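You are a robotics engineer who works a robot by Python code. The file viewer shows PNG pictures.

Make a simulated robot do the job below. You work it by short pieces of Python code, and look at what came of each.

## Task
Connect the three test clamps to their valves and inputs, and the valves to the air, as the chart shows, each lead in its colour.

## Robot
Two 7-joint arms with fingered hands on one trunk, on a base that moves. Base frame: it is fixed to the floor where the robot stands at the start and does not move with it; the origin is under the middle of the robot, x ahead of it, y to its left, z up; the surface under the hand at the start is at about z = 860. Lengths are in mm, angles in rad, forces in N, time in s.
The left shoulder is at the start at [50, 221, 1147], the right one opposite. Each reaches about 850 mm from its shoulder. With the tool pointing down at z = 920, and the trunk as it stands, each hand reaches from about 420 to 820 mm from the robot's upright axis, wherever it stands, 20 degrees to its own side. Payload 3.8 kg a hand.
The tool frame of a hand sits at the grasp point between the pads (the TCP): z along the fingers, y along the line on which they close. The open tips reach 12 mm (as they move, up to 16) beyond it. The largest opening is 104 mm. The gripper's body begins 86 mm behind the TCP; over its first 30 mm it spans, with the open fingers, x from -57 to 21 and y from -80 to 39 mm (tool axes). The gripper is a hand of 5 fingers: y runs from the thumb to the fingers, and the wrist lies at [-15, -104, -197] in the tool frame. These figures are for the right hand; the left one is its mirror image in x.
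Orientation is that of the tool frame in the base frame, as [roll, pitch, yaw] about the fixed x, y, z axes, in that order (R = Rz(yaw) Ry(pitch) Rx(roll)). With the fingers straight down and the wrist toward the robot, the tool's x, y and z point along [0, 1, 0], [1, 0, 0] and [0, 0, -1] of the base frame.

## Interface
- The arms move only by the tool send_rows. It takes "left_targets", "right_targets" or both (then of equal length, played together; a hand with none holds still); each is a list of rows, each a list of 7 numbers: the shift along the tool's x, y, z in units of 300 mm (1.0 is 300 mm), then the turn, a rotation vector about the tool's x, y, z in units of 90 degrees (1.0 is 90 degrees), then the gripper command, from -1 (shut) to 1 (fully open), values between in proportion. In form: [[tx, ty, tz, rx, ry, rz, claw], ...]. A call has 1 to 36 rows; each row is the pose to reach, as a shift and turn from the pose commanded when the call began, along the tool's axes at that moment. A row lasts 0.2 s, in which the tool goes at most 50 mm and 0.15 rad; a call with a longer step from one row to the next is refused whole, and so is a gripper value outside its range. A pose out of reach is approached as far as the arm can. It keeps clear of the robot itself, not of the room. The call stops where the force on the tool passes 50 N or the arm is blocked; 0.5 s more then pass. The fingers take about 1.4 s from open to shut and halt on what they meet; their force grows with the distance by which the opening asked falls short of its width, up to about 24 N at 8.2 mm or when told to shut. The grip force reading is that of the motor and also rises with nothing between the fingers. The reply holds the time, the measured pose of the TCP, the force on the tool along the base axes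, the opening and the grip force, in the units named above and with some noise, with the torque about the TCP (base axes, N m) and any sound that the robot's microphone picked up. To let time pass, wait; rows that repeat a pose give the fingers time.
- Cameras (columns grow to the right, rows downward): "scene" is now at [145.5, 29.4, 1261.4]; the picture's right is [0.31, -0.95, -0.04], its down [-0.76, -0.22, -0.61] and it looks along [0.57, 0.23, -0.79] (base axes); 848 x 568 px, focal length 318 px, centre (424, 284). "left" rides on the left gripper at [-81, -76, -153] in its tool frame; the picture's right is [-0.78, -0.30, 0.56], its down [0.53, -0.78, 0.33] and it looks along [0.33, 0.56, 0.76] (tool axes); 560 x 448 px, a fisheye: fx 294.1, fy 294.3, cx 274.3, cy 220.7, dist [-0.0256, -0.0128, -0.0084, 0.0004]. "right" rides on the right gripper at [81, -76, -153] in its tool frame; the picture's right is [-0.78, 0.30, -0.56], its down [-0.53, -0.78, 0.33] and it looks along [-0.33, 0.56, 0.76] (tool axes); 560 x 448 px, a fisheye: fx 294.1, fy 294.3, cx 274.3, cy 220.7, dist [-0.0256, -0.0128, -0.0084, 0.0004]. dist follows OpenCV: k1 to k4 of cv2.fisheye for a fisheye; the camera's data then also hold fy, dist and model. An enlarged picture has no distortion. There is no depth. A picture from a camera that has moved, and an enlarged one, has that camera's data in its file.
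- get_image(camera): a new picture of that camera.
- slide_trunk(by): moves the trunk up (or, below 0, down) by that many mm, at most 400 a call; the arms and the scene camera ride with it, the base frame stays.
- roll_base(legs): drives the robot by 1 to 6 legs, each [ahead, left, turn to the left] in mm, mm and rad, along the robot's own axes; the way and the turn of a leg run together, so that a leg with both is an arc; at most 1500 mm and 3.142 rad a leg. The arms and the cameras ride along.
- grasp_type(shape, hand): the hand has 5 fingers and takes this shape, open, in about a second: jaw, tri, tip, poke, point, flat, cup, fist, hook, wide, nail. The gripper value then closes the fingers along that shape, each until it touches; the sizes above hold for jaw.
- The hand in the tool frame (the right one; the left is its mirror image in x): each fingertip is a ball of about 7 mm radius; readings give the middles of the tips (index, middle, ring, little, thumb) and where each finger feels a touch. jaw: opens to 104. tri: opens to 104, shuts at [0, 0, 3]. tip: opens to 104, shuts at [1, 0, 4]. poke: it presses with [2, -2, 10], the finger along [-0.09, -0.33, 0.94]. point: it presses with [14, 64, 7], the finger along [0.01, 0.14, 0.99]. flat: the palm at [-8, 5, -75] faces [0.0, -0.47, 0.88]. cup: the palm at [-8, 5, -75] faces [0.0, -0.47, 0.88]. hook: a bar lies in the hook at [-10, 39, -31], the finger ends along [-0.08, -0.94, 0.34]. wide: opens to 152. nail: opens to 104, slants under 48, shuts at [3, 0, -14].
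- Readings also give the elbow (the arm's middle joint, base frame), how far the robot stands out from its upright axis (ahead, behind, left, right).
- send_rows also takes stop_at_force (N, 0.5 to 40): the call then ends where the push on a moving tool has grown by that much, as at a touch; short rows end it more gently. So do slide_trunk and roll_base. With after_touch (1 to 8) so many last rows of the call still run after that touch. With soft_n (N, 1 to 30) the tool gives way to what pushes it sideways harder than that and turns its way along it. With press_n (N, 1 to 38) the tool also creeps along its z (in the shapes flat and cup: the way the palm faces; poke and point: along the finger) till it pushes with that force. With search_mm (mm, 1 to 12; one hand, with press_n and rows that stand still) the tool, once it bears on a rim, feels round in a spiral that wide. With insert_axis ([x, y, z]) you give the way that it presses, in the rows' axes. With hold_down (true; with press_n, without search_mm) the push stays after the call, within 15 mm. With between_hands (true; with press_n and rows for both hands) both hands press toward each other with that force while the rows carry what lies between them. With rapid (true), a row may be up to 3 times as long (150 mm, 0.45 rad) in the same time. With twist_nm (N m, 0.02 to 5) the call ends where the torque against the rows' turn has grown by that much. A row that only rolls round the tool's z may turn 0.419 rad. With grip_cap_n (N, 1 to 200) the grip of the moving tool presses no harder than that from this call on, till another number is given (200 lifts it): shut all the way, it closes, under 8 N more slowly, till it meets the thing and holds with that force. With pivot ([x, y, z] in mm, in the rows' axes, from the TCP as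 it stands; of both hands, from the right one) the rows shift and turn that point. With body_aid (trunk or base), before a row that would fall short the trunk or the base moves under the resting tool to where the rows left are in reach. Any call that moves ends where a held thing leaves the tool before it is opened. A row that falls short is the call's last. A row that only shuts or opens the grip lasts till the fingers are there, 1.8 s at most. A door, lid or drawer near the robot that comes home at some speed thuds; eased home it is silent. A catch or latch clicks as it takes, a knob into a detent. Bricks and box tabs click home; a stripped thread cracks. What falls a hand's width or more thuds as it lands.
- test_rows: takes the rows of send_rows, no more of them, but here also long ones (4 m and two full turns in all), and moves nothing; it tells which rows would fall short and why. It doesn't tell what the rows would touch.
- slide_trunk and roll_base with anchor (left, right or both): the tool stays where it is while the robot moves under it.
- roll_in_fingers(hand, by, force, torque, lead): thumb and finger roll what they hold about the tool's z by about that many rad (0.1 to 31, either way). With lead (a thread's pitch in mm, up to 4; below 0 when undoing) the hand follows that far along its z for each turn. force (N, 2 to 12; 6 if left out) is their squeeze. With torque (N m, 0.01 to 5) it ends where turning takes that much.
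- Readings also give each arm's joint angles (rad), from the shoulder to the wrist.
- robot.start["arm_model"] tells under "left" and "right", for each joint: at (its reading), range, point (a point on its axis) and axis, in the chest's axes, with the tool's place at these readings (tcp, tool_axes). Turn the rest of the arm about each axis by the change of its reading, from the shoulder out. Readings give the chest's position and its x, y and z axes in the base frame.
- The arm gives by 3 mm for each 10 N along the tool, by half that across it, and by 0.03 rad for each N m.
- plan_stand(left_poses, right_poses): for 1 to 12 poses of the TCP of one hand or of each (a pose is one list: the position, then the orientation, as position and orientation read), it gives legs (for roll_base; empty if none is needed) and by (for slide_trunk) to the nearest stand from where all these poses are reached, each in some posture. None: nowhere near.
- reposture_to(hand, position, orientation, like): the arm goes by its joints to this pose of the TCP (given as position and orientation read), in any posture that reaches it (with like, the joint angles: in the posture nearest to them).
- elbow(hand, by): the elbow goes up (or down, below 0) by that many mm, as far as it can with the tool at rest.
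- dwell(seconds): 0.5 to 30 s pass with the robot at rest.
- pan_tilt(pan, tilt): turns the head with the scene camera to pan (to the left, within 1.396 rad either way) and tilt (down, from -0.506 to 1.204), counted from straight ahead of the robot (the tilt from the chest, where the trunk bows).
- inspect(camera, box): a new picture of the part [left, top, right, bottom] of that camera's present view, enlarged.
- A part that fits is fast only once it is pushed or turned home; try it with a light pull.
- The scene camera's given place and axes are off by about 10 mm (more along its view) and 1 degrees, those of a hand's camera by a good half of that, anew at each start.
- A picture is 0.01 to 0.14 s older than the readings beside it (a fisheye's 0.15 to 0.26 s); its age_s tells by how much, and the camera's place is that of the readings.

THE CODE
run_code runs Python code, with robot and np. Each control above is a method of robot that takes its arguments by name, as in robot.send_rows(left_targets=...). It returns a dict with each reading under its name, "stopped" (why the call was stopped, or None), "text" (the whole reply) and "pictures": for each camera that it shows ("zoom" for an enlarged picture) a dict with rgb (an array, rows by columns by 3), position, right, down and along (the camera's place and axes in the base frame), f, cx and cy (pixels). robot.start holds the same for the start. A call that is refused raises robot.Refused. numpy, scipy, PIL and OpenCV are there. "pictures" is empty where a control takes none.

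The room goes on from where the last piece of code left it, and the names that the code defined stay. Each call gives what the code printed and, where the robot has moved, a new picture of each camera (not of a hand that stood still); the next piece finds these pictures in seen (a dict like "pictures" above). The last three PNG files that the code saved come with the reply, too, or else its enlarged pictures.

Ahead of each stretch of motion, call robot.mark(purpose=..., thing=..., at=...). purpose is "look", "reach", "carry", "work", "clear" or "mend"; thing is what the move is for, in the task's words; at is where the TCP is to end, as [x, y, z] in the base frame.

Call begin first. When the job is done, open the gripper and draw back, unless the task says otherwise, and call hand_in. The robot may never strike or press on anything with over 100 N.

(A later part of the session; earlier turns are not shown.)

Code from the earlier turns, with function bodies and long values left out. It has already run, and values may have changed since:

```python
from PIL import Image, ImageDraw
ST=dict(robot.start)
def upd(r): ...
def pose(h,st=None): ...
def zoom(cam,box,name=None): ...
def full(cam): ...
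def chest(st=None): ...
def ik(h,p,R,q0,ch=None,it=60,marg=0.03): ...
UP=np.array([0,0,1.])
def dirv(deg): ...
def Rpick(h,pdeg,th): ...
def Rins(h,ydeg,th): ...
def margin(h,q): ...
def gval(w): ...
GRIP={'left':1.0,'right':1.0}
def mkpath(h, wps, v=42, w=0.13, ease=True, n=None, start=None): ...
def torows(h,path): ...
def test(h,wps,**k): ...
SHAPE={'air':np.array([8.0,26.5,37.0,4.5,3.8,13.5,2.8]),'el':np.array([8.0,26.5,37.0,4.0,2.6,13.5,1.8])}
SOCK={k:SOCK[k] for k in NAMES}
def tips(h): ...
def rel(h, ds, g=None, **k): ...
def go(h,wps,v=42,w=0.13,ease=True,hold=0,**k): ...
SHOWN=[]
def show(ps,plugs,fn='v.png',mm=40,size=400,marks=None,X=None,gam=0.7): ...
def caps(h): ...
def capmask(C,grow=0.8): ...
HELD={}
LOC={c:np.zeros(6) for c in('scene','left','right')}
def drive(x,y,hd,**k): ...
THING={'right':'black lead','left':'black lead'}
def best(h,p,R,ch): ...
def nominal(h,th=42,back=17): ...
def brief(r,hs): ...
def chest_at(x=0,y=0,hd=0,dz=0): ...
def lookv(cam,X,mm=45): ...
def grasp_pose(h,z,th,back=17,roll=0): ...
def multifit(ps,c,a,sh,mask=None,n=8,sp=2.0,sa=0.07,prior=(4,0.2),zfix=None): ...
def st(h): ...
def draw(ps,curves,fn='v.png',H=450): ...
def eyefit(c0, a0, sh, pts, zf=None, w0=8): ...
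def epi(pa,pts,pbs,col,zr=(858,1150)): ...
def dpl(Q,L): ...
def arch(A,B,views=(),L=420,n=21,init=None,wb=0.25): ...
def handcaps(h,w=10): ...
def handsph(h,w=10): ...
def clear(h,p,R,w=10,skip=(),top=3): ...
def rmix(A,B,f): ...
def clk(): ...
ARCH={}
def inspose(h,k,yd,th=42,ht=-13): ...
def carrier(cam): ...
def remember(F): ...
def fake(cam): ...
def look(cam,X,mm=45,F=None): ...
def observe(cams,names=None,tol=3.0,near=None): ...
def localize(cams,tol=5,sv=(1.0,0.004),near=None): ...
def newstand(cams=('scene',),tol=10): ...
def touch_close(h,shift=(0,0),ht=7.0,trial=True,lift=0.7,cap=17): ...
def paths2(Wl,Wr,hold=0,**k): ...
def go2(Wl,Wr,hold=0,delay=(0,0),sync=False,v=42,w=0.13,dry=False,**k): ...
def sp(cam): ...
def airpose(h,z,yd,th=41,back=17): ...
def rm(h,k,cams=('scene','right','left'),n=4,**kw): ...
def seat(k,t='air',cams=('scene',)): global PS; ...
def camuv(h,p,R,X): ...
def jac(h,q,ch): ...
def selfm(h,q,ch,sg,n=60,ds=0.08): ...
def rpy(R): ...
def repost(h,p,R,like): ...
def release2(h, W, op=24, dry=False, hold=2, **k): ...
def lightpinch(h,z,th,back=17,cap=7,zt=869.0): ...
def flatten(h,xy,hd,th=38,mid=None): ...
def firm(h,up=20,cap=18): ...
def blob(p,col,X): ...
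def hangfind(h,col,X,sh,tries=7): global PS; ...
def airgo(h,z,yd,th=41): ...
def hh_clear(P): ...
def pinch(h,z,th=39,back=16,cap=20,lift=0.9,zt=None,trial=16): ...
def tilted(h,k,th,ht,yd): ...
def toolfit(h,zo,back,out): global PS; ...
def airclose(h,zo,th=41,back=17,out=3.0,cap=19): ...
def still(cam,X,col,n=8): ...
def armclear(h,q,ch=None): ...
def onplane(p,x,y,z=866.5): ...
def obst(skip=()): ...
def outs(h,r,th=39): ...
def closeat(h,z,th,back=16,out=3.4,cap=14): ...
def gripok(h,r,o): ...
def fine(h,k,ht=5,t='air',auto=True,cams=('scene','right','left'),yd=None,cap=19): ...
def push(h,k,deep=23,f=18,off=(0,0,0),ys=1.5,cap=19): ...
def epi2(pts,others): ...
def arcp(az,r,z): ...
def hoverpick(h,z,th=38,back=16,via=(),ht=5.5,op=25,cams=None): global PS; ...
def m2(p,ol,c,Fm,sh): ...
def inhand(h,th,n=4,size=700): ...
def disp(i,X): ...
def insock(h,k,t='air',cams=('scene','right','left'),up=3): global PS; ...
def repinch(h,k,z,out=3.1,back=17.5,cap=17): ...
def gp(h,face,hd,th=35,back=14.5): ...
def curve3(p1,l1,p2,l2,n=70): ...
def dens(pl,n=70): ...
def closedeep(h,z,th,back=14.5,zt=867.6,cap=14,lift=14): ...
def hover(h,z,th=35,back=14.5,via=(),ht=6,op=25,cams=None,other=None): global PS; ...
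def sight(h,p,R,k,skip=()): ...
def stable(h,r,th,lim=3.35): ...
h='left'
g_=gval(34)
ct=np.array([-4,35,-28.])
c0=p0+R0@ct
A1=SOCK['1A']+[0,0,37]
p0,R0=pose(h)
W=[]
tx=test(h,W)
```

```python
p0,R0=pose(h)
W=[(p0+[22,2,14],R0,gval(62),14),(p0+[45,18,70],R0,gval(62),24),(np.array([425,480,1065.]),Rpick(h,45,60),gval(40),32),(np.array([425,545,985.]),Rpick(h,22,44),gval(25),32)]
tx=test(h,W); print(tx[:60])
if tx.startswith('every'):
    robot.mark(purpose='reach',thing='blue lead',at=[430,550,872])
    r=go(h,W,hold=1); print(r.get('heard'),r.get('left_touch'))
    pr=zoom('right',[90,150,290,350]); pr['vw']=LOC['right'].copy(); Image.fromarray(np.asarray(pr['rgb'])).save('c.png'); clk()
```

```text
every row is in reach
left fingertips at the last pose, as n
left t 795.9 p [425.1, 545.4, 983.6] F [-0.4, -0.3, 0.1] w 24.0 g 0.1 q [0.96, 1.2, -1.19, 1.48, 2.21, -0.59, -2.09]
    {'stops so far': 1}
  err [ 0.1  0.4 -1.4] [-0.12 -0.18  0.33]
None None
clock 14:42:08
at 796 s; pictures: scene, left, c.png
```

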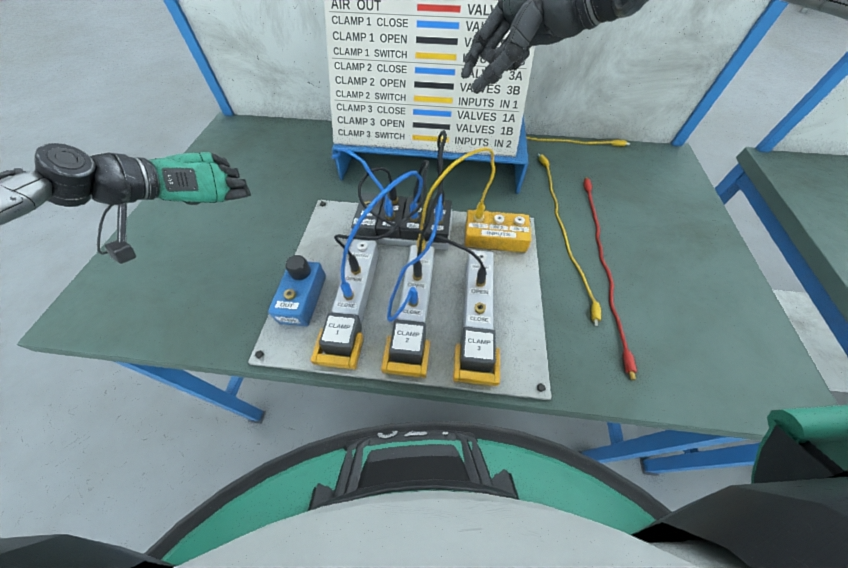

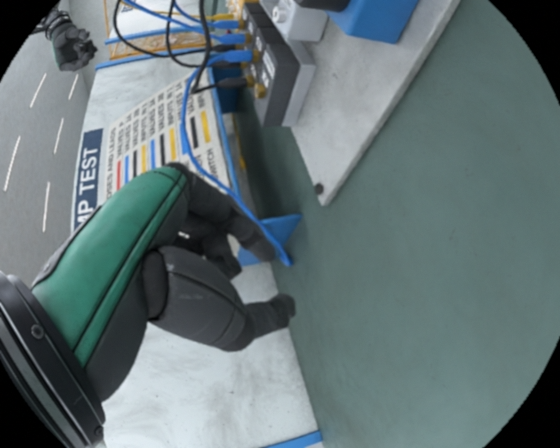

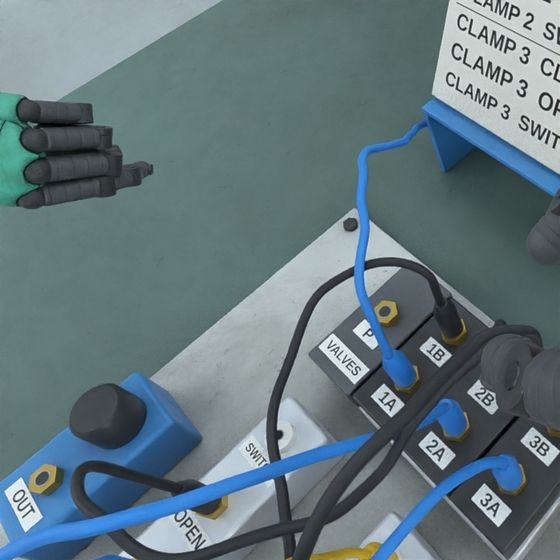

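```python
LOC['left']=np.zeros(6); pl=sp('left'); X0=onplane(pl,285,258,867); print(X0)
pl=zoom('left',[235,195,335,295]); pl['bytool']=True; pl['vw']=np.zeros(6); Image.fromarray(np.asarray(pl['rgb'])).save('a.png')
ps=zoom('scene',[290,110,410,190]); ps['vw']=LOC['scene'].copy(); Image.fromarray(np.asarray(ps['rgb'])).save('b.png')
pr2=zoom('right',[205,155,275,225]); pr2['vw']=LOC['right'].copy(); Image.fromarray(np.asarray(pr2['rgb'])).save('c.png')
```

```text
[765.89 507.14 867.  ]
at 796 s; pictures: a.png, b.png, c.png
```

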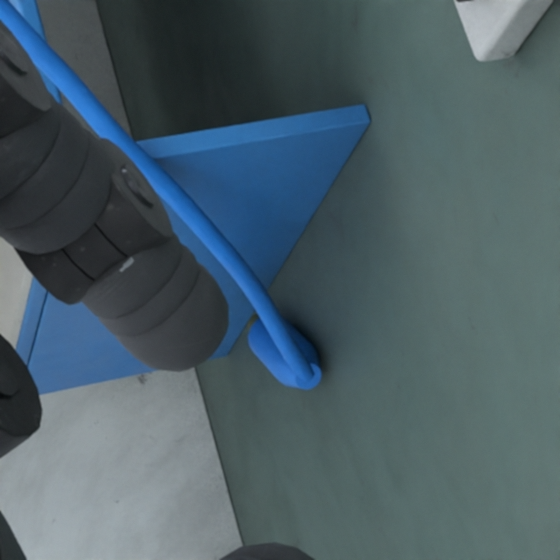

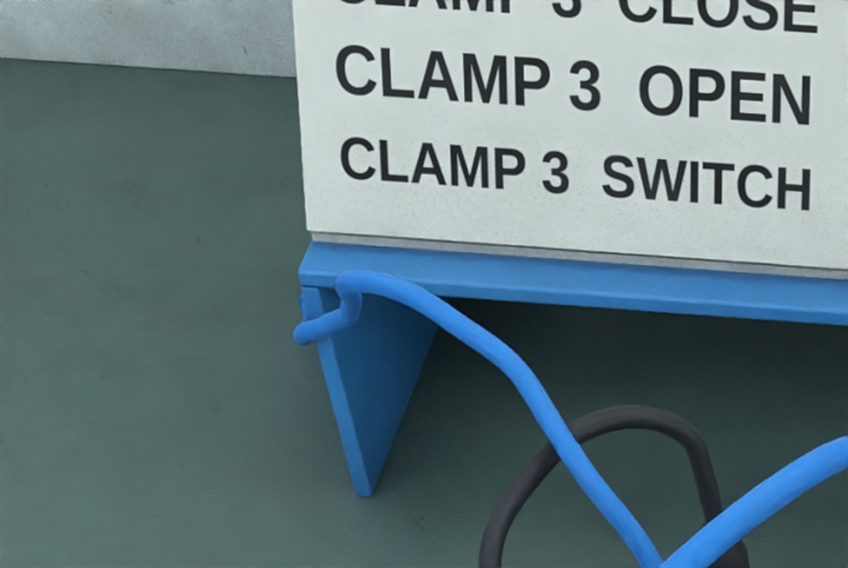

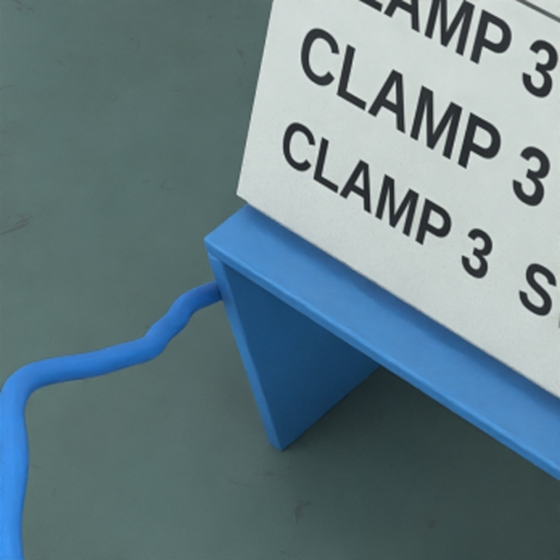

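```python
plw=sp('left'); plw['vw']=np.zeros(6)
ll=[(232,57),(212,60),(197,72),(187,95),(183,125),(187,152),(200,172),(228,192),(245,210)]
lr=[(392,352),(370,320),(358,285),(361,250),(364,215),(362,180),(364,153),(385,147),(405,141)]
X,e=curve3(plw,ll,pr,lr); print(e,np.round(X[::2]).astype(int).tolist(),np.linalg.norm(np.diff(X,axis=0),axis=1).sum())
ls=[(660,565),(600,490),(550,420),(510,362),(450,320),(400,290),(350,280),(350,312),(302,335)]
lr2=[(12,555),(14,470),(10,410),(25,375),(90,365),(150,348),(185,305),(220,290)]
X2,e=curve3(ps,ls[1:],pr2,lr2); print(e,np.round(X2[::2]).astype(int).tolist())
print(onplane(pl,305,375,867.3),onplane(pl,268,340,867.3),onplane(pl,368,122,860),onplane(pl,228,355,860))
```

```text
2.102835350491446 [[513, 275, 952], [514, 279, 981], [516, 291, 994], [524, 307, 1005], [535, 320, 1012], [548, 338, 1017], [559, 358, 1019], [573, 383, 1015], [601, 399, 994], [614, 418, 970], [622, 444, 947]] 269.999503018479
10.486959873306526 [[546, 324, 999], [548, 329, 1005], [549, 333, 1011], [550, 339, 1016], [556, 352, 1016], [564, 369, 1015], [574, 390, 1007], [588, 400, 997], [605, 412, 977], [629, 445, 944], [654, 467, 921]]
[742.41 520.74 867.3 ] [773.56 504.4  867.3 ] [654.91 461.62 860.  ] [855.27 499.3  860.  ]
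at 796 s; pictures: none, as the robot has not moved
```

```python
hr='right'; pR,RR=pose(hr)
for yd,th_ in ((10,10),(20,15),(25,20)):
    Rh=Rins(hr,yd,th_)
    Wr=[(np.array([560,270,1165.]),rmix(RR,Rh,0.6),gval(40),36),(np.array([566,372,1075.]),Rh,gval(48),30),(np.array([568,374,992.]),Rh,gval(48),18)]
    Wp=[(np.array([490,395,990.]),Rh,gval(36),20),(np.array([425,385,990.]),Rh,gval(34),18),(np.array([378,360,992.]),Rh,gval(34),14)]
    tx=test(hr,Wr+Wp); print(yd,th_,tx[:140],clear(hr,*Wr[-1][:2],w=48,top=3),clear(hr,*Wp[-1][:2],w=34,top=4))
    b=best(hr,*Wr[-1][:2],chest()); print(b[0],b[2], armclear(hr,b[1],chest()) if b[1] is not None else None)
```

```text
10 10 every row is in reach
right fingertips at the last pose, as now bent (base frame): [[396.0, 364.0, 988.0], [377.0, 342.0, 1037.0], [376.0, 3 {'O3-1B': ('t', 31), 'nutP': ('t', 70), '1B': ('k', 81)} {'O1-2B': ('k', 37), 'KNOB': ('t', 39), 'O3-1B': ('k', 51), 'C1-2A': ('p', 52)}
-1 None None
20 15 every row is in reach
right fingertips at the last pose, as now bent (base frame): [[395.0, 367.0, 988.0], [381.0, 339.0, 1035.0], [384.0, 3 {'O3-1B': ('t', 20), 'nutP': ('t', 67), '1A': ('t', 80)} {'C1-2A': ('w', 33), 'O1-2B': ('t', 35), 'O3-1B': ('k', 41), 'KNOB': ('t', 41)}
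0.2690467493939834 [ 326.78   -5.84 1215.16] ('O2-3B', 50)
25 20 every row is in reach
right fingertips at the last pose, as now bent (base frame): [[394.0, 369.0, 988.0], [385.0, 336.0, 1033.0], [389.0, 3 {'O3-1B': ('t', 14), 'nutP': ('t', 66), 'O2-3B': ('w', 69)} {'C1-2A': ('w', 17), 'O1-2B': ('t', 28), 'O3-1B': ('k', 33), 'KNOB': ('t', 42)}
0.3313304924774537 [ 334.8   -22.25 1206.93] ('O2-3B', 34)
at 796 s; pictures: scene
```

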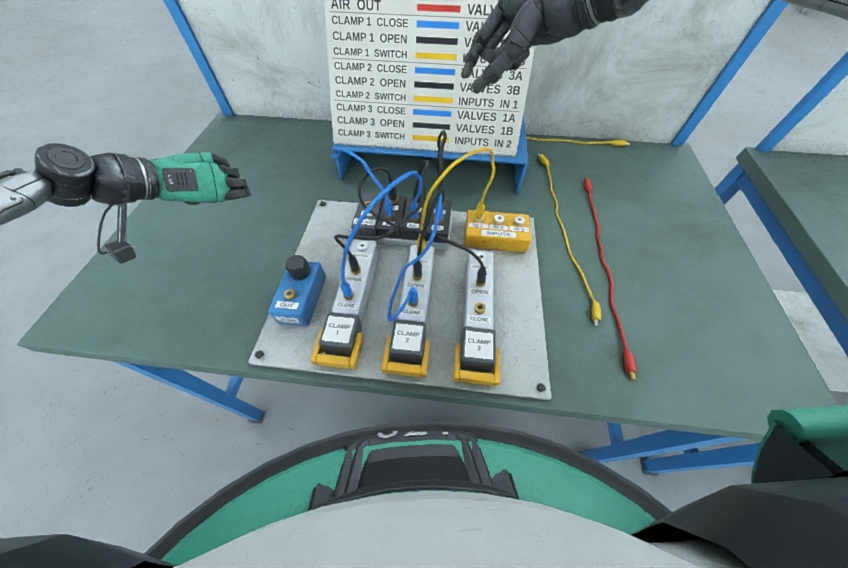

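```python
Rh=Rins(hr,12,12)
Wr=[(np.array([560,270,1165.]),rmix(RR,Rh,0.6),gval(44),36),(np.array([565,370,1075.]),Rh,gval(54),30),(np.array([566,372,992.]),Rh,gval(54),18),(np.array([540,380,988.]),Rh,gval(40),12),
    (np.array([480,395,988.]),Rh,gval(34),20),(np.array([425,385,990.]),Rh,gval(34),16),(np.array([380,362,992.]),Rh,gval(34),12)]
Wl=[(np.array([470,610,1000.]),Rpick('left',25,44),gval(25),20)]
P,ok=go2(Wl,Wr,dry=True); print(hh_clear(P))
if ok:
    robot.mark(purpose='mend',thing='blue lead',at=Wr[-1][0].tolist())
    r=go2(Wl,Wr,hold=2); print(r.get('heard')); clk()
```

```text
28 rows every row is in reach
left 
140
left t 801.9 p [472.2, 611.6, 1002.2] F [0.6, 0.1, -0.5] w 24.6 g 0.1 q [1.12, 1.0, -1.2, 1.08, 2.23, -0.77, -2.17]
right t 801.9 p [379.0, 362.0, 993.2] F [-0.8, -0.3, -0.4] w 34.4 g 0.1 q [1.36, -0.0, -1.61, 1.46, 0.67, -1.4, 1.78]
    {'stops so far': 1}
None
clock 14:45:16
at 802 s; pictures: scene, right, left
```

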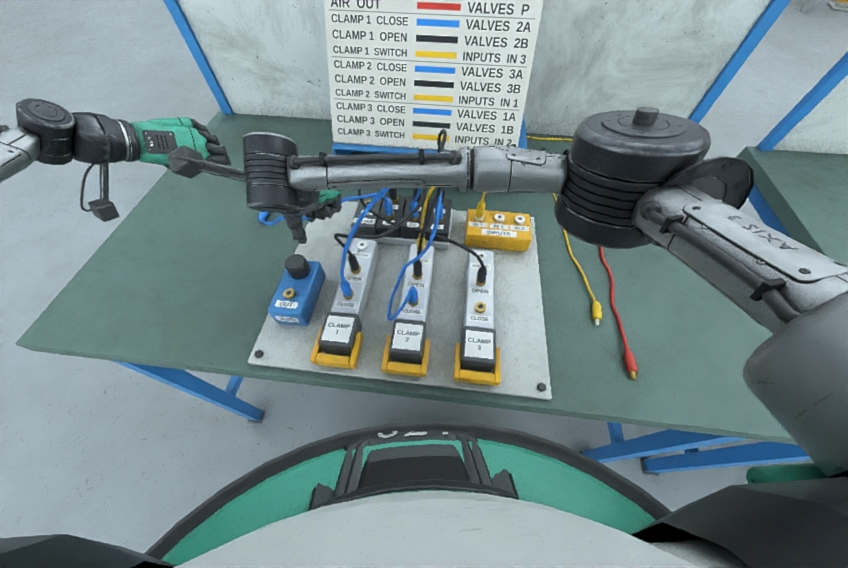

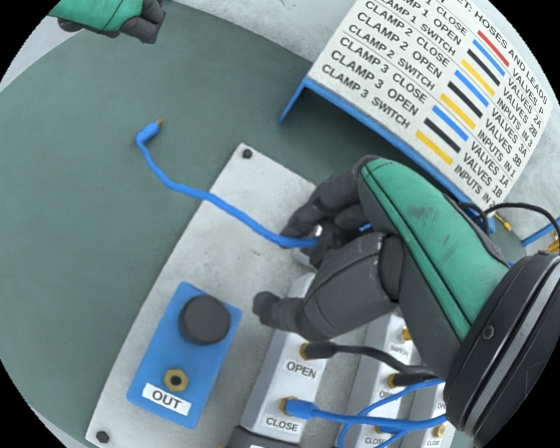

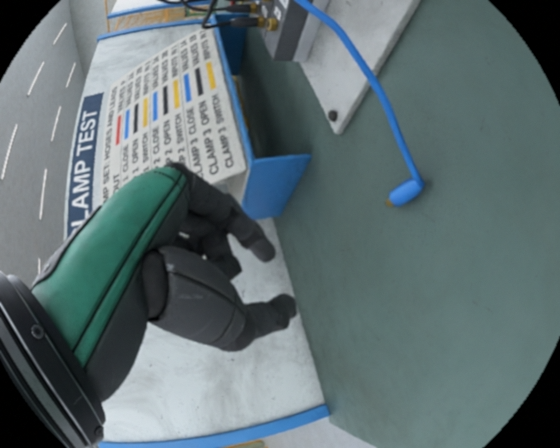

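```python
LOC['left']=np.zeros(6); LOC['right']=np.zeros(6); plw=sp('left'); prw=sp('right')
f1=onplane(plw,392,200,867.3); r1=onplane(plw,420,185,867.3); print(f1,r1,onplane(prw,156,126,867.3),onplane(prw,138,139,867.3)); a1=(f1-r1)/np.linalg.norm(f1-r1)
PS=[lookv('left',f1-10*a1),lookv('right',f1-10*a1)]
zF=multifit(PS[:1],f1,a1,SHAPE['air'],n=4,zfix=867.3); print(zF[0],np.degrees(np.arctan2(zF[1][1],zF[1][0])),zF[3]); show(PS,[zF[:3]],size=400,mm=45)
plw['vw']=np.zeros(6); prw['vw']=np.zeros(6)
X,e=curve3(plw,[(420,185),(405,152),(385,105),(368,73),(345,38),(325,18),(300,2)],prw,[(139,140),(150,163),(170,185),(205,195),(240,213),(268,235)]); print(e,np.round(X[::2]).astype(int).tolist())
ARCH['B3']=X; tg,Rg,g=grasp_pose('left',zF,35,17); print(clear('left',tg,Rg,w=25))
```

```text
[505.67 573.   867.3 ] [464.59 572.31 867.3 ] [496.81 571.42 867.3 ] [464.29 571.53 867.3 ]
scores [(48, 0.0), (36, 4.4), (21, 3.4), (20, 3.8)]
[503.42 573.9  867.3 ] 8.618189453807155 [(109, 0.03)]
2.7671727575539253 [[467, 572, 864], [450, 552, 886], [437, 533, 901], [425, 517, 915], [416, 501, 926], [410, 481, 934], [410, 457, 943], [423, 440, 932], [437, 421, 919], [451, 399, 904], [445, 377, 922]]
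{'B3': ('k', -11), 'KNOB': ('p', 130), 'nutOUT': ('p', 188)}
at 802 s; pictures: v.png
```

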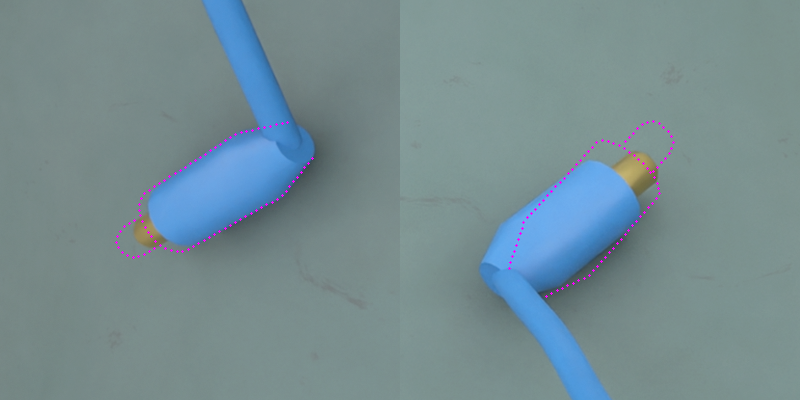

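```python
zF=(np.array([499.5,572.5,867.3]),dirv(4),SHAPE['air']); h='left'
z=hover('left',zF,op=28,back=16.5,cams=('left',)); clk()
```

```text
cam [291. 649. 891.]
left hand would fall short: row 7, 8, 9 (row 7: joint 7 at its end (1 is at the shoulder); short by 7.0 mm and 0.0 rad; the last pose is in reach with the trunk moved by -100.0 mm; with body_aid the robot looks for a place from which the rows are in reach)
left fingertips at the last pose, as now be
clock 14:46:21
at 802 s; pictures: scene
```

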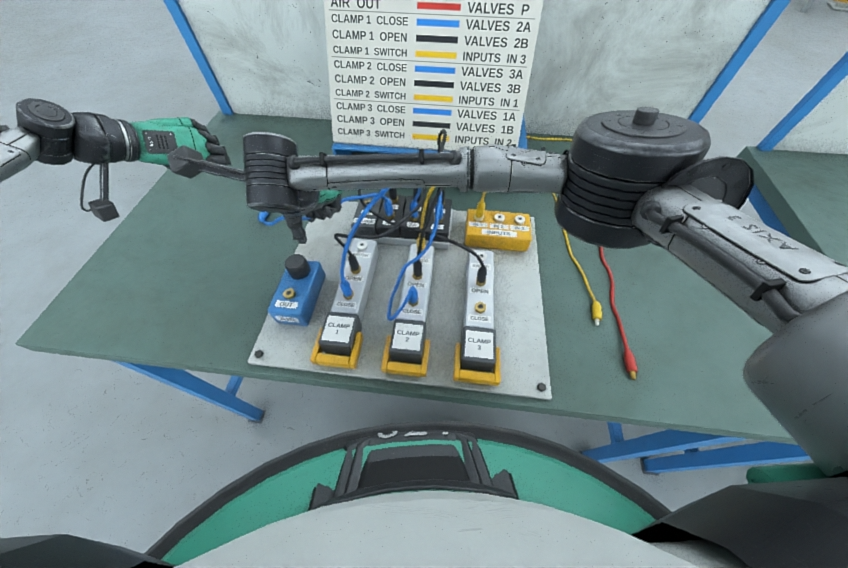

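```python
def follow(h,W,ch,q=None):
    q=np.array(ST[h+'_joint angles']) if q is None else q; mg=[]
    for p_,R_,_ in mkpath(h,W):
        q,e=ik(h,p_,R_,q,ch,it=30); mg.append(round(float(margin(h,q).min()),2) if e<3e-3 else -1)
    return min(mg),np.round(q,2)
tg,Rg,g=grasp_pose('left',zF,35,16.5); pC,RC=inspose('left','C3',12,38)
Wp=[(tg+[0,0,45],Rg,0,28),(tg,Rg,0,14)]
Wc=[(tg+[0,-30,120],rmix(Rg,RC,0.15),0,40),(np.array([450,350,1190.]),rmix(Rg,RC,0.7),0,40),(np.array([380,120,1170.]),RC,0,40),(pC,RC,0,30)]
for S_ in [(0,35,20,100),(5,130,15,100),(5,150,10,100),(0,200,5,100),(0,35,20,30)]:
    ch=chest_at(*S_); a=follow('left',Wp,ch); b=follow('left',Wp+Wc,ch); c=follow('right',[pose('right')+(0,10)],ch); print(S_,a,b,c)
```

```text
(0, 35, 20, 100) (0.05, array([ 0.98,  0.68, -1.05,  0.52,  2.45, -1.13, -2.95])) (0.06, array([ 1.28,  0.57, -1.84,  2.18,  0.22, -0.91,  2.16])) (0.4, array([ 1.41, -0.01, -1.57,  1.5 ,  0.7 , -1.44,  1.76]))
(5, 130, 15, 100) (0.2, array([ 0.74,  1.03, -1.08,  1.25,  2.55, -0.69, -2.8 ])) (0.21, array([ 1.3 ,  0.3 , -1.88,  2.09,  0.2 , -1.13,  2.35])) (0.53, array([ 1.4 ,  0.21, -1.59,  1.85,  0.68, -1.48,  1.79]))
(5, 150, 10, 100) (0.1, array([ 0.68,  1.18, -1.12,  1.41,  2.73, -0.57, -2.9 ])) (0.11, array([ 1.23,  0.32, -1.83,  2.09,  0.17, -1.21,  2.35])) (0.56, array([ 1.4 ,  0.19, -1.6 ,  1.86,  0.69, -1.44,  1.75]))
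(0, 200, 5, 100) (0.03, array([ 0.52,  1.28, -1.04,  1.6 ,  2.83, -0.39, -2.96])) (0.03, array([ 1.14,  0.23, -1.75,  2.  ,  0.15, -1.3 ,  2.32])) (0.56, array([ 1.41,  0.27, -1.61,  1.95,  0.69, -1.4 ,  1.7 ]))
(0, 35, 20, 30) (0.29, array([ 1.04,  0.97, -1.08,  1.02,  2.46, -0.99, -2.72])) (0.11, array([ 1.57,  0.58, -1.82,  2.35,  0.42, -1.02,  2.21])) (0.4, array([ 1.56, -0.  , -1.45,  1.6 ,  0.78, -1.6 ,  1.74]))
at 802 s; pictures: none, as the robot has not moved
```

```python
robot.mark(purpose='reach',thing='blue lead',at=tg.tolist())
r=drive(3,130,16,anchor='right'); print(pose('right')[0],pose('left')[0])
if not r['stopped']:
    LOC['left']=np.zeros(6); PS=[lookv('left',zF[0]-10*zF[1])]
    z2=multifit(PS,zF[0],zF[1],SHAPE['air'],n=6,zfix=867.3,prior=(8,0.25)); print(z2[0],np.degrees(np.arctan2(z2[1][1],z2[1][0])),z2[3]); show(PS,[z2[:3]],size=400,mm=45,fn='a.png')
    if np.linalg.norm(z2[0]-zF[0])<9 and z2[3][0][1]<0.1: z=hover('left',(0.5*(z2[0]+zF[0]),z2[1]+zF[1],z2[2]),op=28,back=16.5,cams=('left',))
clk()
```

```text
base [2.0, 129.2, 0.283] took 2.7 None None
[381.7 358.9 992.8] [ 519.   666.6 1001.7]
scores [(152, 0.0), (152, 0.1), (152, 0.1), (152, 0.1), (150, 1.5)]
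[497.89 571.92 865.51] 5.164343846310496 [(181, 0.03)]
cam [290. 647. 891.]
left t 807.5 p [480.4, 570.2, 875.7] F [0.3, -0.3, 0.4] w 27.5 g 0.0 q [0.62, 0.89, -0.87, 1.14, 2.35, -0.76, -2.75]
    {'stops so far': 1}
  err [ 0.83 -0.48 -0.21] [-0.11 -0.13  0.18]
scores [(59, 0.0), (59, 0.2), (59, 0.1), (58, 0.1), (57, 0.1)]
face [500.8  572.83 867.32] deg 5.3 [(83, 0.04)] tips [483.07 571.22 873.78] pinch [484.37 571.29 867.25]
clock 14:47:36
at 808 s; pictures: scene, left, a.png, v.png
```

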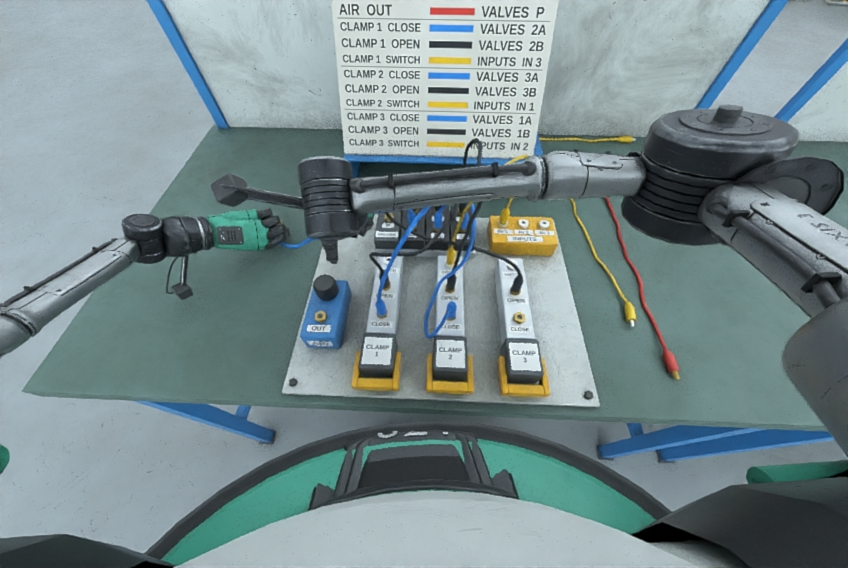

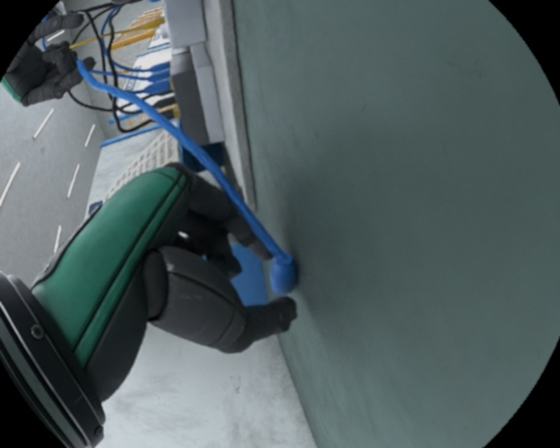

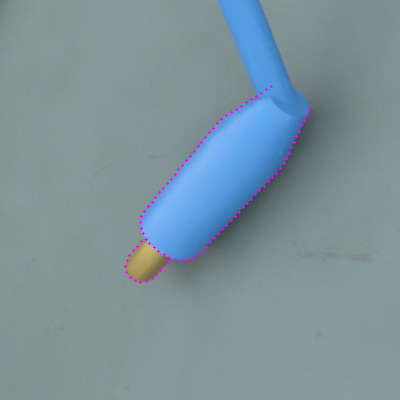

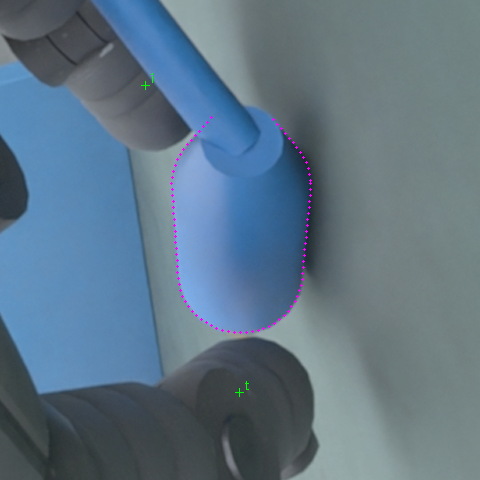

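```python
newstand()
r,o=closedeep('left',z,35,back=18.5); LOC['left']=np.zeros(6); z=inhand('left',35,size=500); clk()
```

```text
stand shift [-0.11  0.14  0.  ] n 5 res 0.11
left t 809.1 p [478.8, 571.6, 871.5] F [0.8, -1.1, -0.2] w 26.9 g 0.1 q [0.61, 0.89, -0.87, 1.14, 2.35, -0.75, -2.76]
    {'stops so far': 1}
  tips [481.26 572.03 869.83] aim [482.38 571.1  867.6 ]
left t 810.8 p [480.2, 570.9, 870.0] F [0.7, -0.1, 2.1] w 27.7 g 0.1 q [0.61, 0.88, -0.86, 1.13, 2.35, -0.76, -2.76]
   STOPPED: stopped in row 4 (left hand): the force on the tool changed by as much as was asked; the commanded pose now lies on the row's line, as far along as the tool got {'left_touch': [[-2.7, 23.0, 12.6], None, None, None, [-3.3, -24.8, 11.6]], 'stops so far': 1}
  tips [482.82 571.34 868.64]
left t 812.8 p [479.1, 570.5, 870.2] F [-0.4, 0.9, 3.2] w 2.9 g 6.1 q [0.61, 0.88, -0.86, 1.14, 2.35, -0.75, -2.76]
    {'left_touch': [[-2.2, 6.7, -15.0], None, None, None, None], 'stops so far': 1}
  tips [-2.4, 4.2, 2.5] [0.2, -8.2, 2.1]
  touch out None g 6.1
  tips [480.17 572.6  867.98]
left t 813.9 p [479.9, 570.3, 883.3] F [0.3, 0.0, -0.5] w 1.1 g 6.6 q [0.62, 0.91, -0.86, 1.18, 2.33, -0.74, -2.72]
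    {'left_touch': [[-2.9, 5.7, -15.1], None, None, None, [-1.4, -9.3, -17.6]], 'stops so far': 1}
  tips [-1.5, 3.6, 2.6] [0.2, -8.2, 2.1]
  touch out [-6.3, -8.9] g 6.6
scores [(11, 0.0), (5, 17.8), (4, 13.4), (-1, 11.1)]
face [10.16 -9.08 15.44] axis [ 0.55 -0.51  0.66] theta 33.7 back [21.4 14.8] plug out 2.15 tips out [2.82 1.2 ] [(32, 0.07)]
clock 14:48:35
at 814 s; pictures: scene, left, v.png
```

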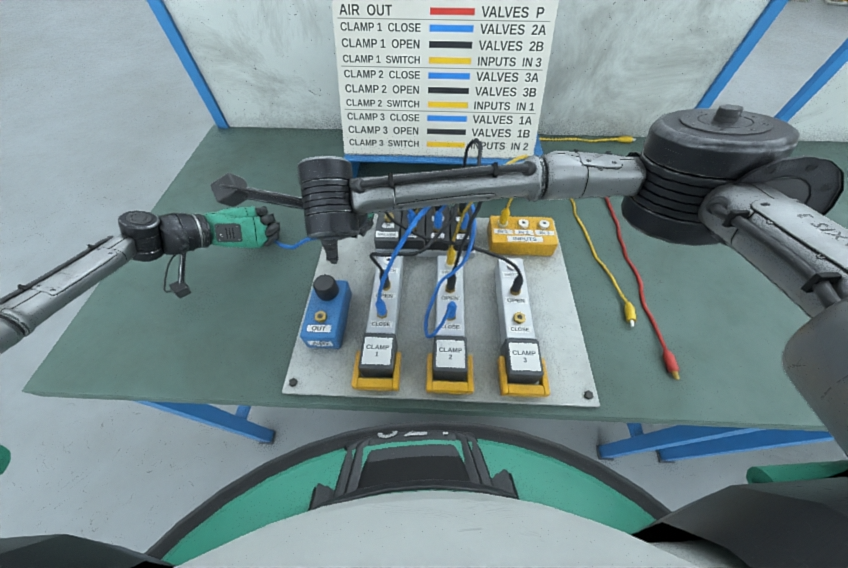

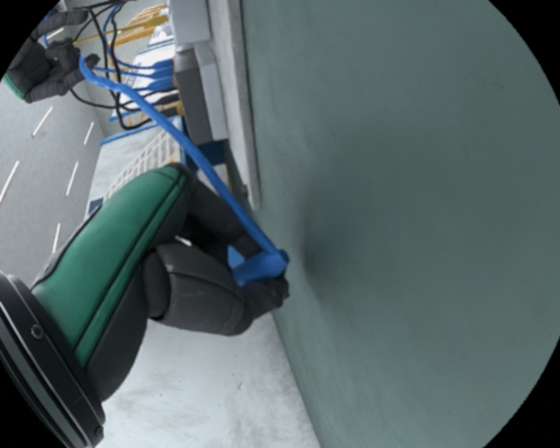

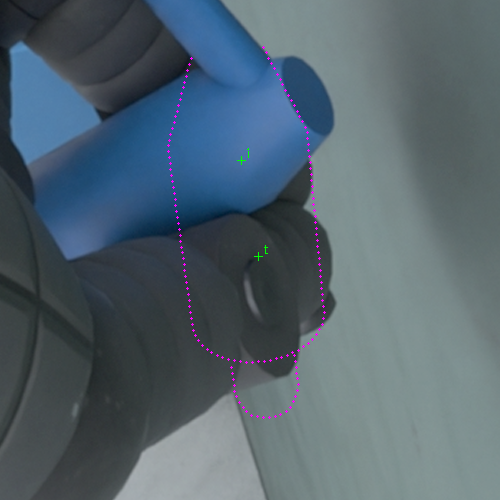

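```python
robot.mark(purpose='mend',thing='blue lead',at=(pose(h)[0]-[0,0,11]).tolist())
r=rel(h,[[0,0,-5],[0,0,-10],[0,0,-10.5],[0,0,-10.5],[0,0,-10.5],[0,0,-9],[0,0,-8],[0,0,-8]],g=[-1,-1,gval(10),gval(18),gval(27),gval(27),gval(27),gval(27)],grip_cap_n=200); st(h)
LOC['left']=np.zeros(6); t=tips(h); c=np.r_[t.mean(0)[:2],867.3]+12*dirv(5); PS=[lookv('left',c-10*dirv(5))]
z=multifit(PS,c,dirv(5),SHAPE['air'],mask=capmask(caps(h)),n=8,sp=5,sa=0.15,zfix=867.3,prior=(10,0.3)); print(z[0],np.degrees(np.arctan2(z[1][1],z[1][0])),z[3],t.mean(0)); show(PS,[z[:3]],size=500,mm=40,marks={'i':t[0],'t':t[1]}); clk()
```

```text
left t 817.0 p [479.5, 570.7, 874.7] F [0.2, 0.6, -0.4] w 25.6 g 0.1 q [0.61, 0.89, -0.85, 1.15, 2.33, -0.75, -2.74]
    {'stops so far': 1}
  tips [0.4, 20.0, 4.1] [0.4, -20.9, 2.7]
scores [(69, 0.0), (69, 0.1), (69, 0.2), (69, 0.1), (69, 0.1)]
[486.   570.93 867.46] 4.364186507783411 [(98, 0.01)] [482.46 571.43 873.08]
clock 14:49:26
at 817 s; pictures: scene, left, v.png
```

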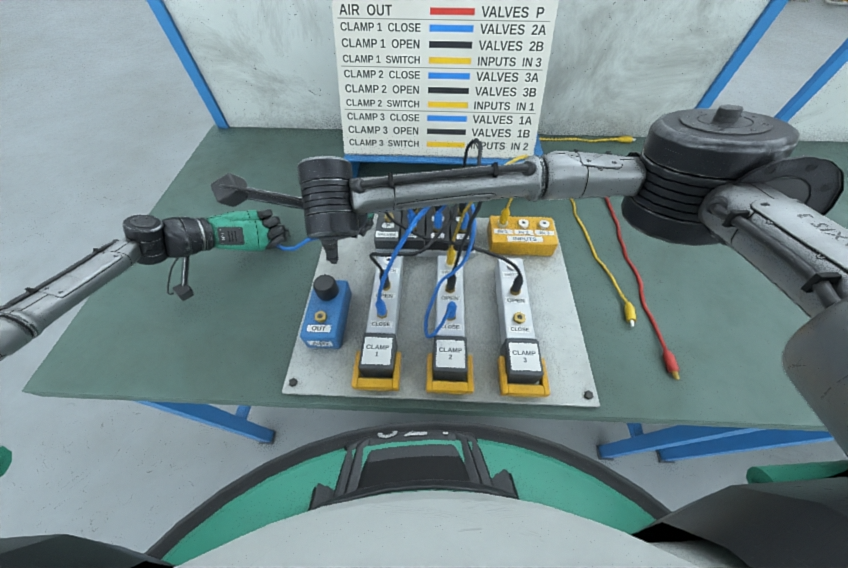

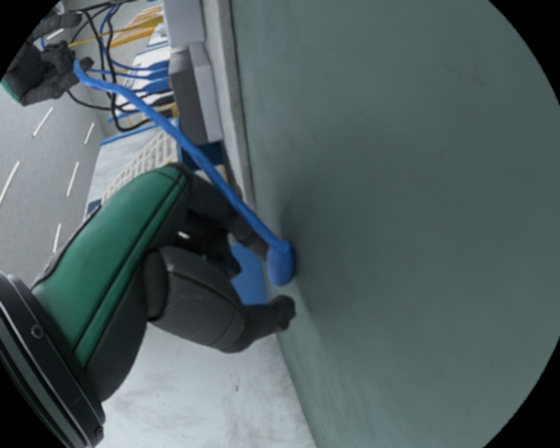

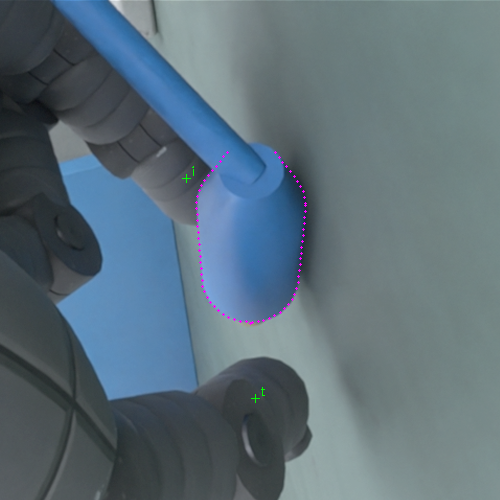

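```python
def refit(h,z,back=18.5,size=460,cams=None):
    global PS
    LOC[h]=np.zeros(6); PS=[p for p in [lookv(c_,z[0]-10*z[1]) for c_ in (cams or (h,))] if p is not None]; t=tips(h)
    z=multifit(PS,z[0],z[1],z[2],mask=capmask(caps(h)),n=6,sp=3,zfix=867.3,prior=(6,0.25)); d=z[0]-t.mean(0); lat=np.cross(UP,z[1])
    print('face',z[0],'deg',round(np.degrees(np.arctan2(z[1][1],z[1][0])),1),z[3],'tips',t.mean(0),'back',round(d@z[1],1),'left',round(d@lat,1)); show(PS,[z[:3]],size=size,mm=30,marks={'i':t[0],'t':t[1]}); return z
def down(h,z,th,back=18.5,zt=868.6,op=22):
    p,R=pose(h); t=tips(h).mean(0); tl=R.T@(t-p)
    R1=Rpick(h,np.degrees(np.arctan2(z[1][1],z[1][0])),th); g=np.r_[(z[0]-back*z[1])[:2],zt]; g1=g-R1@tl
    robot.mark(purpose='reach',thing=THING[h],at=g1.tolist())
    P=mkpath(h,[(g1+[0,0,2],R1,gval(op),4),(g1,R1,gval(op),1.2)],w=0.05,ease=False); P+=[P[-1]]*2
    r=upd(robot.send_rows(**{h+'_targets':torows(h,P)})); GRIP[h]=gval(op); brief(r,[h]); return refit(h,z,back)
def closehere(h,z,th,back=18.5,dz=0,cap=14,lift=14):
    t=tips(h).mean(0); d=z[0]-back*z[1]-t; d[2]=dz
    if np.hypot(*d[:2])<1.8: d[:2]=0
    pre=[d*0.6,d] if np.linalg.norm(d)>0.3 else []
    r=rel(h,pre+[d]*3,g=[GRIP[h]]*(len(pre)+1)+[-1,-1],grip_cap_n=cap); st(h); o=outs(h,r,th); print('  tips',tips(h).mean(0))
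    if not o or np.mean(o)<0: return r,None
    robot.mark(purpose='carry',thing=THING[h],at=(pose(h)[0]+[0,0,lift]).tolist())
    r=rel(h,[[0,0,d] for d in (2,6,lift-2,lift)],g=-1); st(h); HELD[h]=nominal(h,th,back)+(z[2],); return r,outs(h,r,th)
z=down('left',z,35,back=19.5,zt=869.0); clk()
```

```text
left t 819.1 p [463.4, 568.1, 870.9] F [-0.1, -0.4, 0.8] w 22.6 g 0.1 q [0.56, 0.92, -0.83, 1.2, 2.35, -0.75, -2.76]
    {'stops so far': 1}
scores [(60, 0.0), (39, 5.4), (22, 11.4), (21, 11.3), (20, 11.2)]
face [468.52 570.29 867.42] deg -0.7 [(89, 0.02)] tips [465.54 569.   868.38] back 3.0 left 1.3
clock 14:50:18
at 819 s; pictures: scene, right, left, v.png
```

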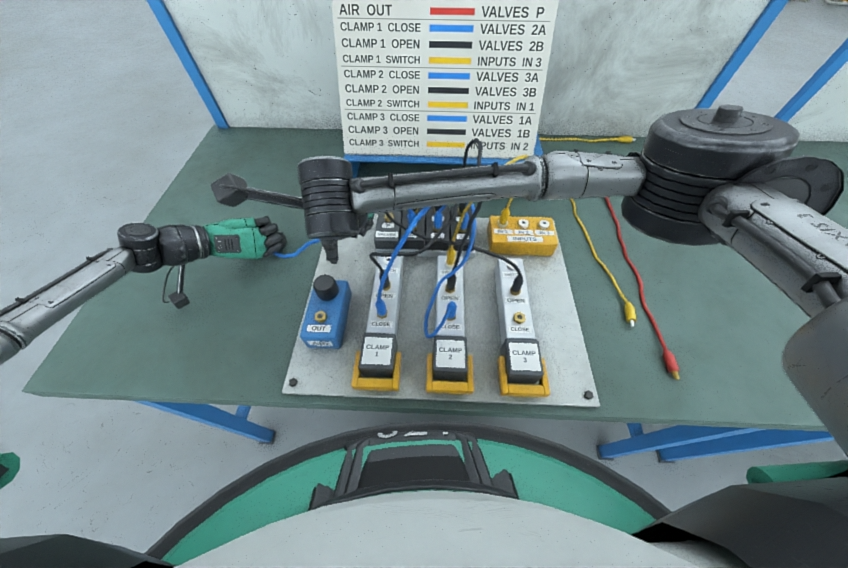

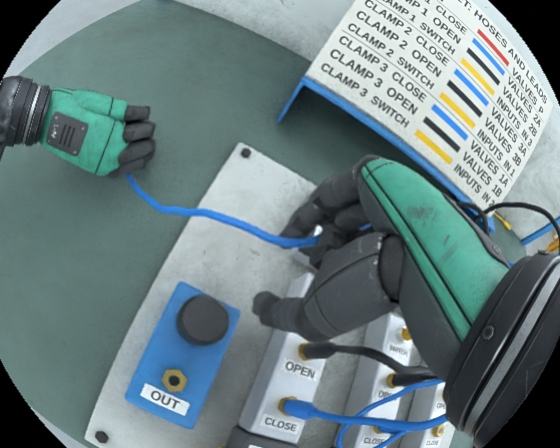

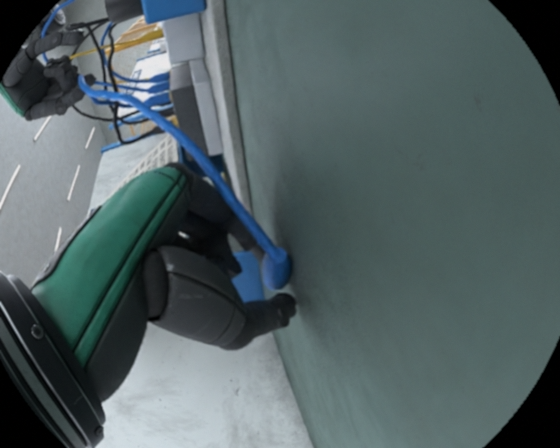

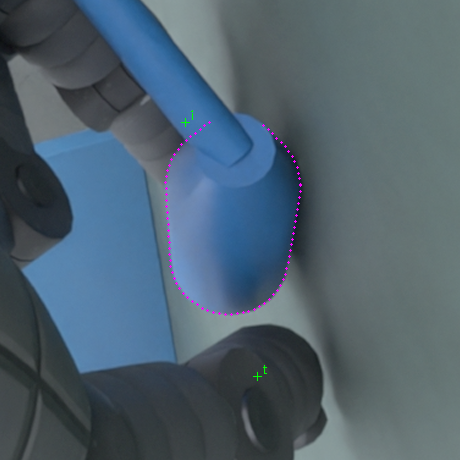

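```python
p,R=pose(h); t=tips(h).mean(0); tl=R.T@(t-p)
W=[(np.array([x,y,869.8])-Rpick(h,hd,35.5)@tl,Rpick(h,hd,35.5),gval(22),5) for x,y,hd in ((474,575,14),(480,585,36))]
tx=test(h,W); print(tx[:80])
if tx.startswith('every'):
    r=go(h,W,w=0.09,hold=2); z=refit(h,(np.array([493,594,867.3]),dirv(33),SHAPE['air'])); clk()
```

```text
every row is in reach
left fingertips at the last pose, as now bent (base frame)
left t 821.1 p [478.3, 585.5, 873.4] F [0.2, -0.2, 0.3] w 22.6 g 0.1 q [1.01, 1.06, -1.61, 1.5, 2.23, 0.13, -2.05]
    {'stops so far': 1}
  err [-0.38  2.39  1.06] [ 0.44  0.4  -0.11]
scores [(-2, 0.0), (-4, 27.3), (-4, 27.3), (-6, 22.4), (-8, 25.7)]
face [462.49 587.21 870.71] deg 36.0 [(39, 0.12)] tips [479.61 587.41 870.87] back -14.0 left 9.9
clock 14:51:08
at 821 s; pictures: scene, left, v.png
```

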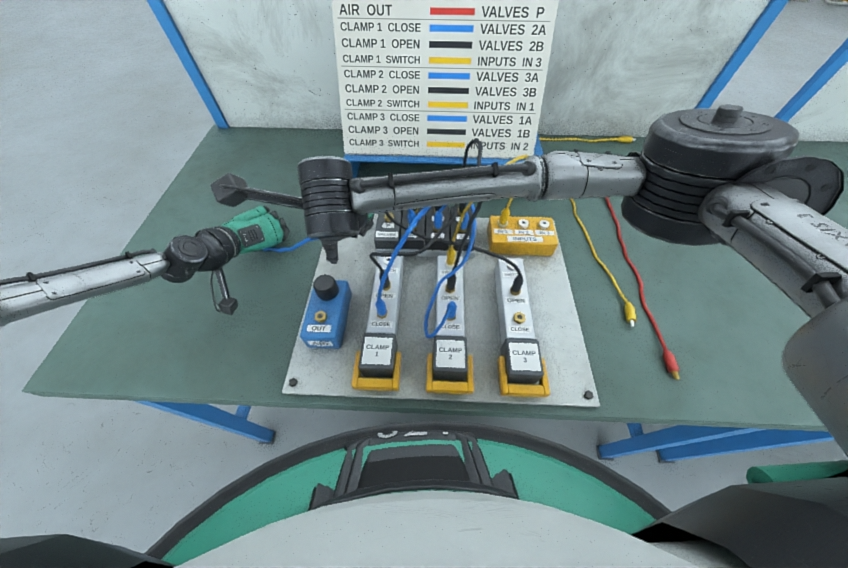

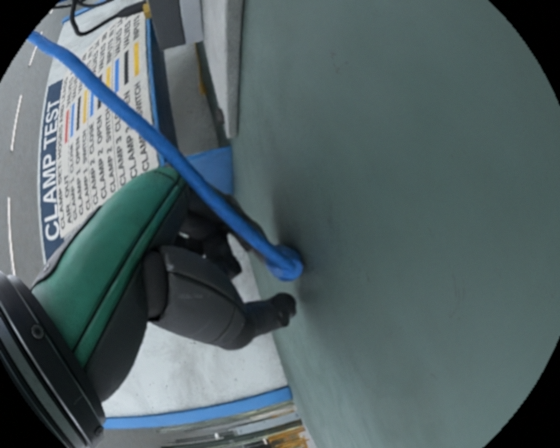

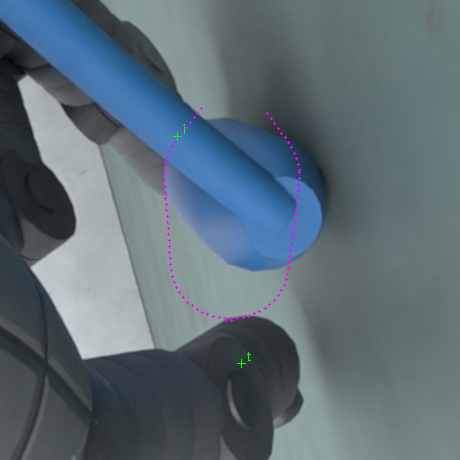

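```python
pl=PS[0]; t=tips(h); out=[]
rr=onplane(pl,*np.linalg.solve(SHOWN[0][1][:,:2],np.array([283,218])-SHOWN[0][1][:,2]),867.3); print('rear',rr)
for hd in (-10,0,10):
    z=multifit([pl],rr+37*dirv(hd),dirv(hd),SHAPE['air'],n=3,zfix=867.3,prior=(6,0.2)); print(z[0],np.degrees(np.arctan2(z[1][1],z[1][0])),z[3]); out.append(z)
prw=full('right'); prw['bytool']=True
pr=lookv('right',rr,mm=90); show([pl,pr],[out[1][:3]],size=560,mm=50,marks={'i':t[0],'t':t[1]}); print(t); clk()
```

```text
rear [434.63 577.62 867.3 ]
scores [(57, 0.0), (57, 0.2), (57, 0.2)]
[466.97 576.05 868.16] -1.0392496640472868 [(90, 0.03)]
scores [(57, 0.0), (57, 0.0), (36, 3.1)]
[466.79 576.06 868.17] -0.9065251968735879 [(90, 0.02)]
scores [(24, 0.0), (23, 7.6), (-5, 17.9)]
[492.76 586.56 862.58] 7.749156311604913 [(75, 0.1)]
[[491.1  571.97 869.75]
 [468.12 602.84 871.99]]
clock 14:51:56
at 821 s; pictures: v.png
```

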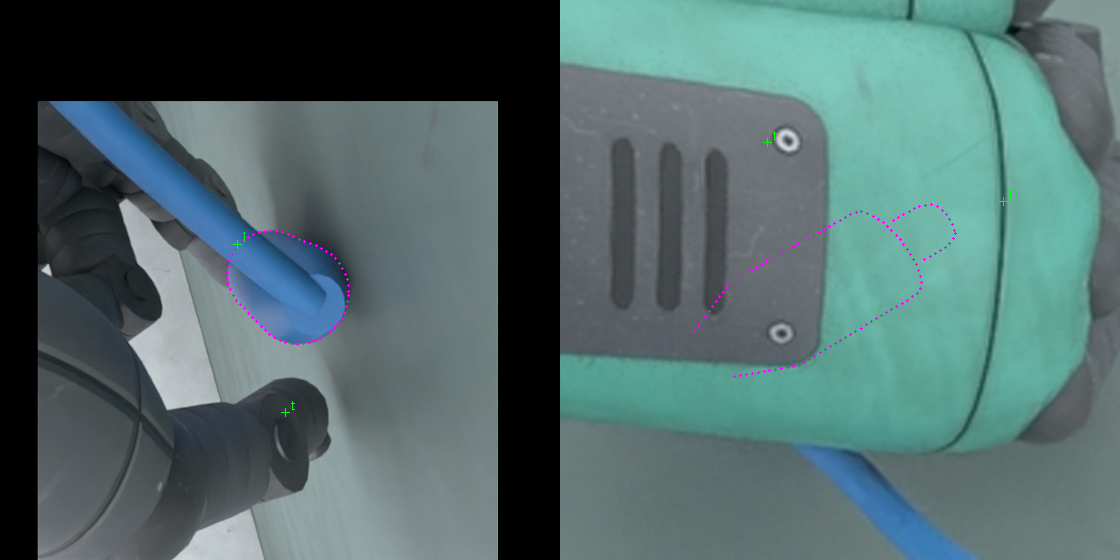

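```python
p,R=pose(h); t=tips(h).mean(0); tl=R.T@(t-p)
W=[(np.array([x,y,zz_])-Rpick(h,hd,35.5)@tl,Rpick(h,hd,35.5),gval(27),v_) for x,y,zz_,hd,v_ in ((470,577,871,32,7),(448,576.5,869.3,25,5))]
tx=test(h,W); print(tx[:80])
if tx.startswith('every'):
    r=go(h,W,w=0.09,hold=2); z=refit(h,out[1]); clk()
```

```text
every row is in reach
left fingertips at the last pose, as now bent (base frame)
left t 823.2 p [446.3, 573.9, 872.0] F [0.7, -0.1, 0.1] w 23.2 g 0.0 q [0.36, 1.04, -0.77, 1.53, 2.09, -0.24, -2.3]
    {'stops so far': 1}
  err [-0.04 -1.    0.16] [-0.18 -0.13  0.3 ]
scores [(-1, 0.0), (-1, 2.4), (-1, 9.9), (-3, 10.0), (-4, 6.4)]
face [457.6  575.86 867.36] deg 1.8 [(43, 0.11)] tips [448.86 575.98 869.17] back 8.9 left -0.4
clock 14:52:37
at 823 s; pictures: scene, left, v.png
```

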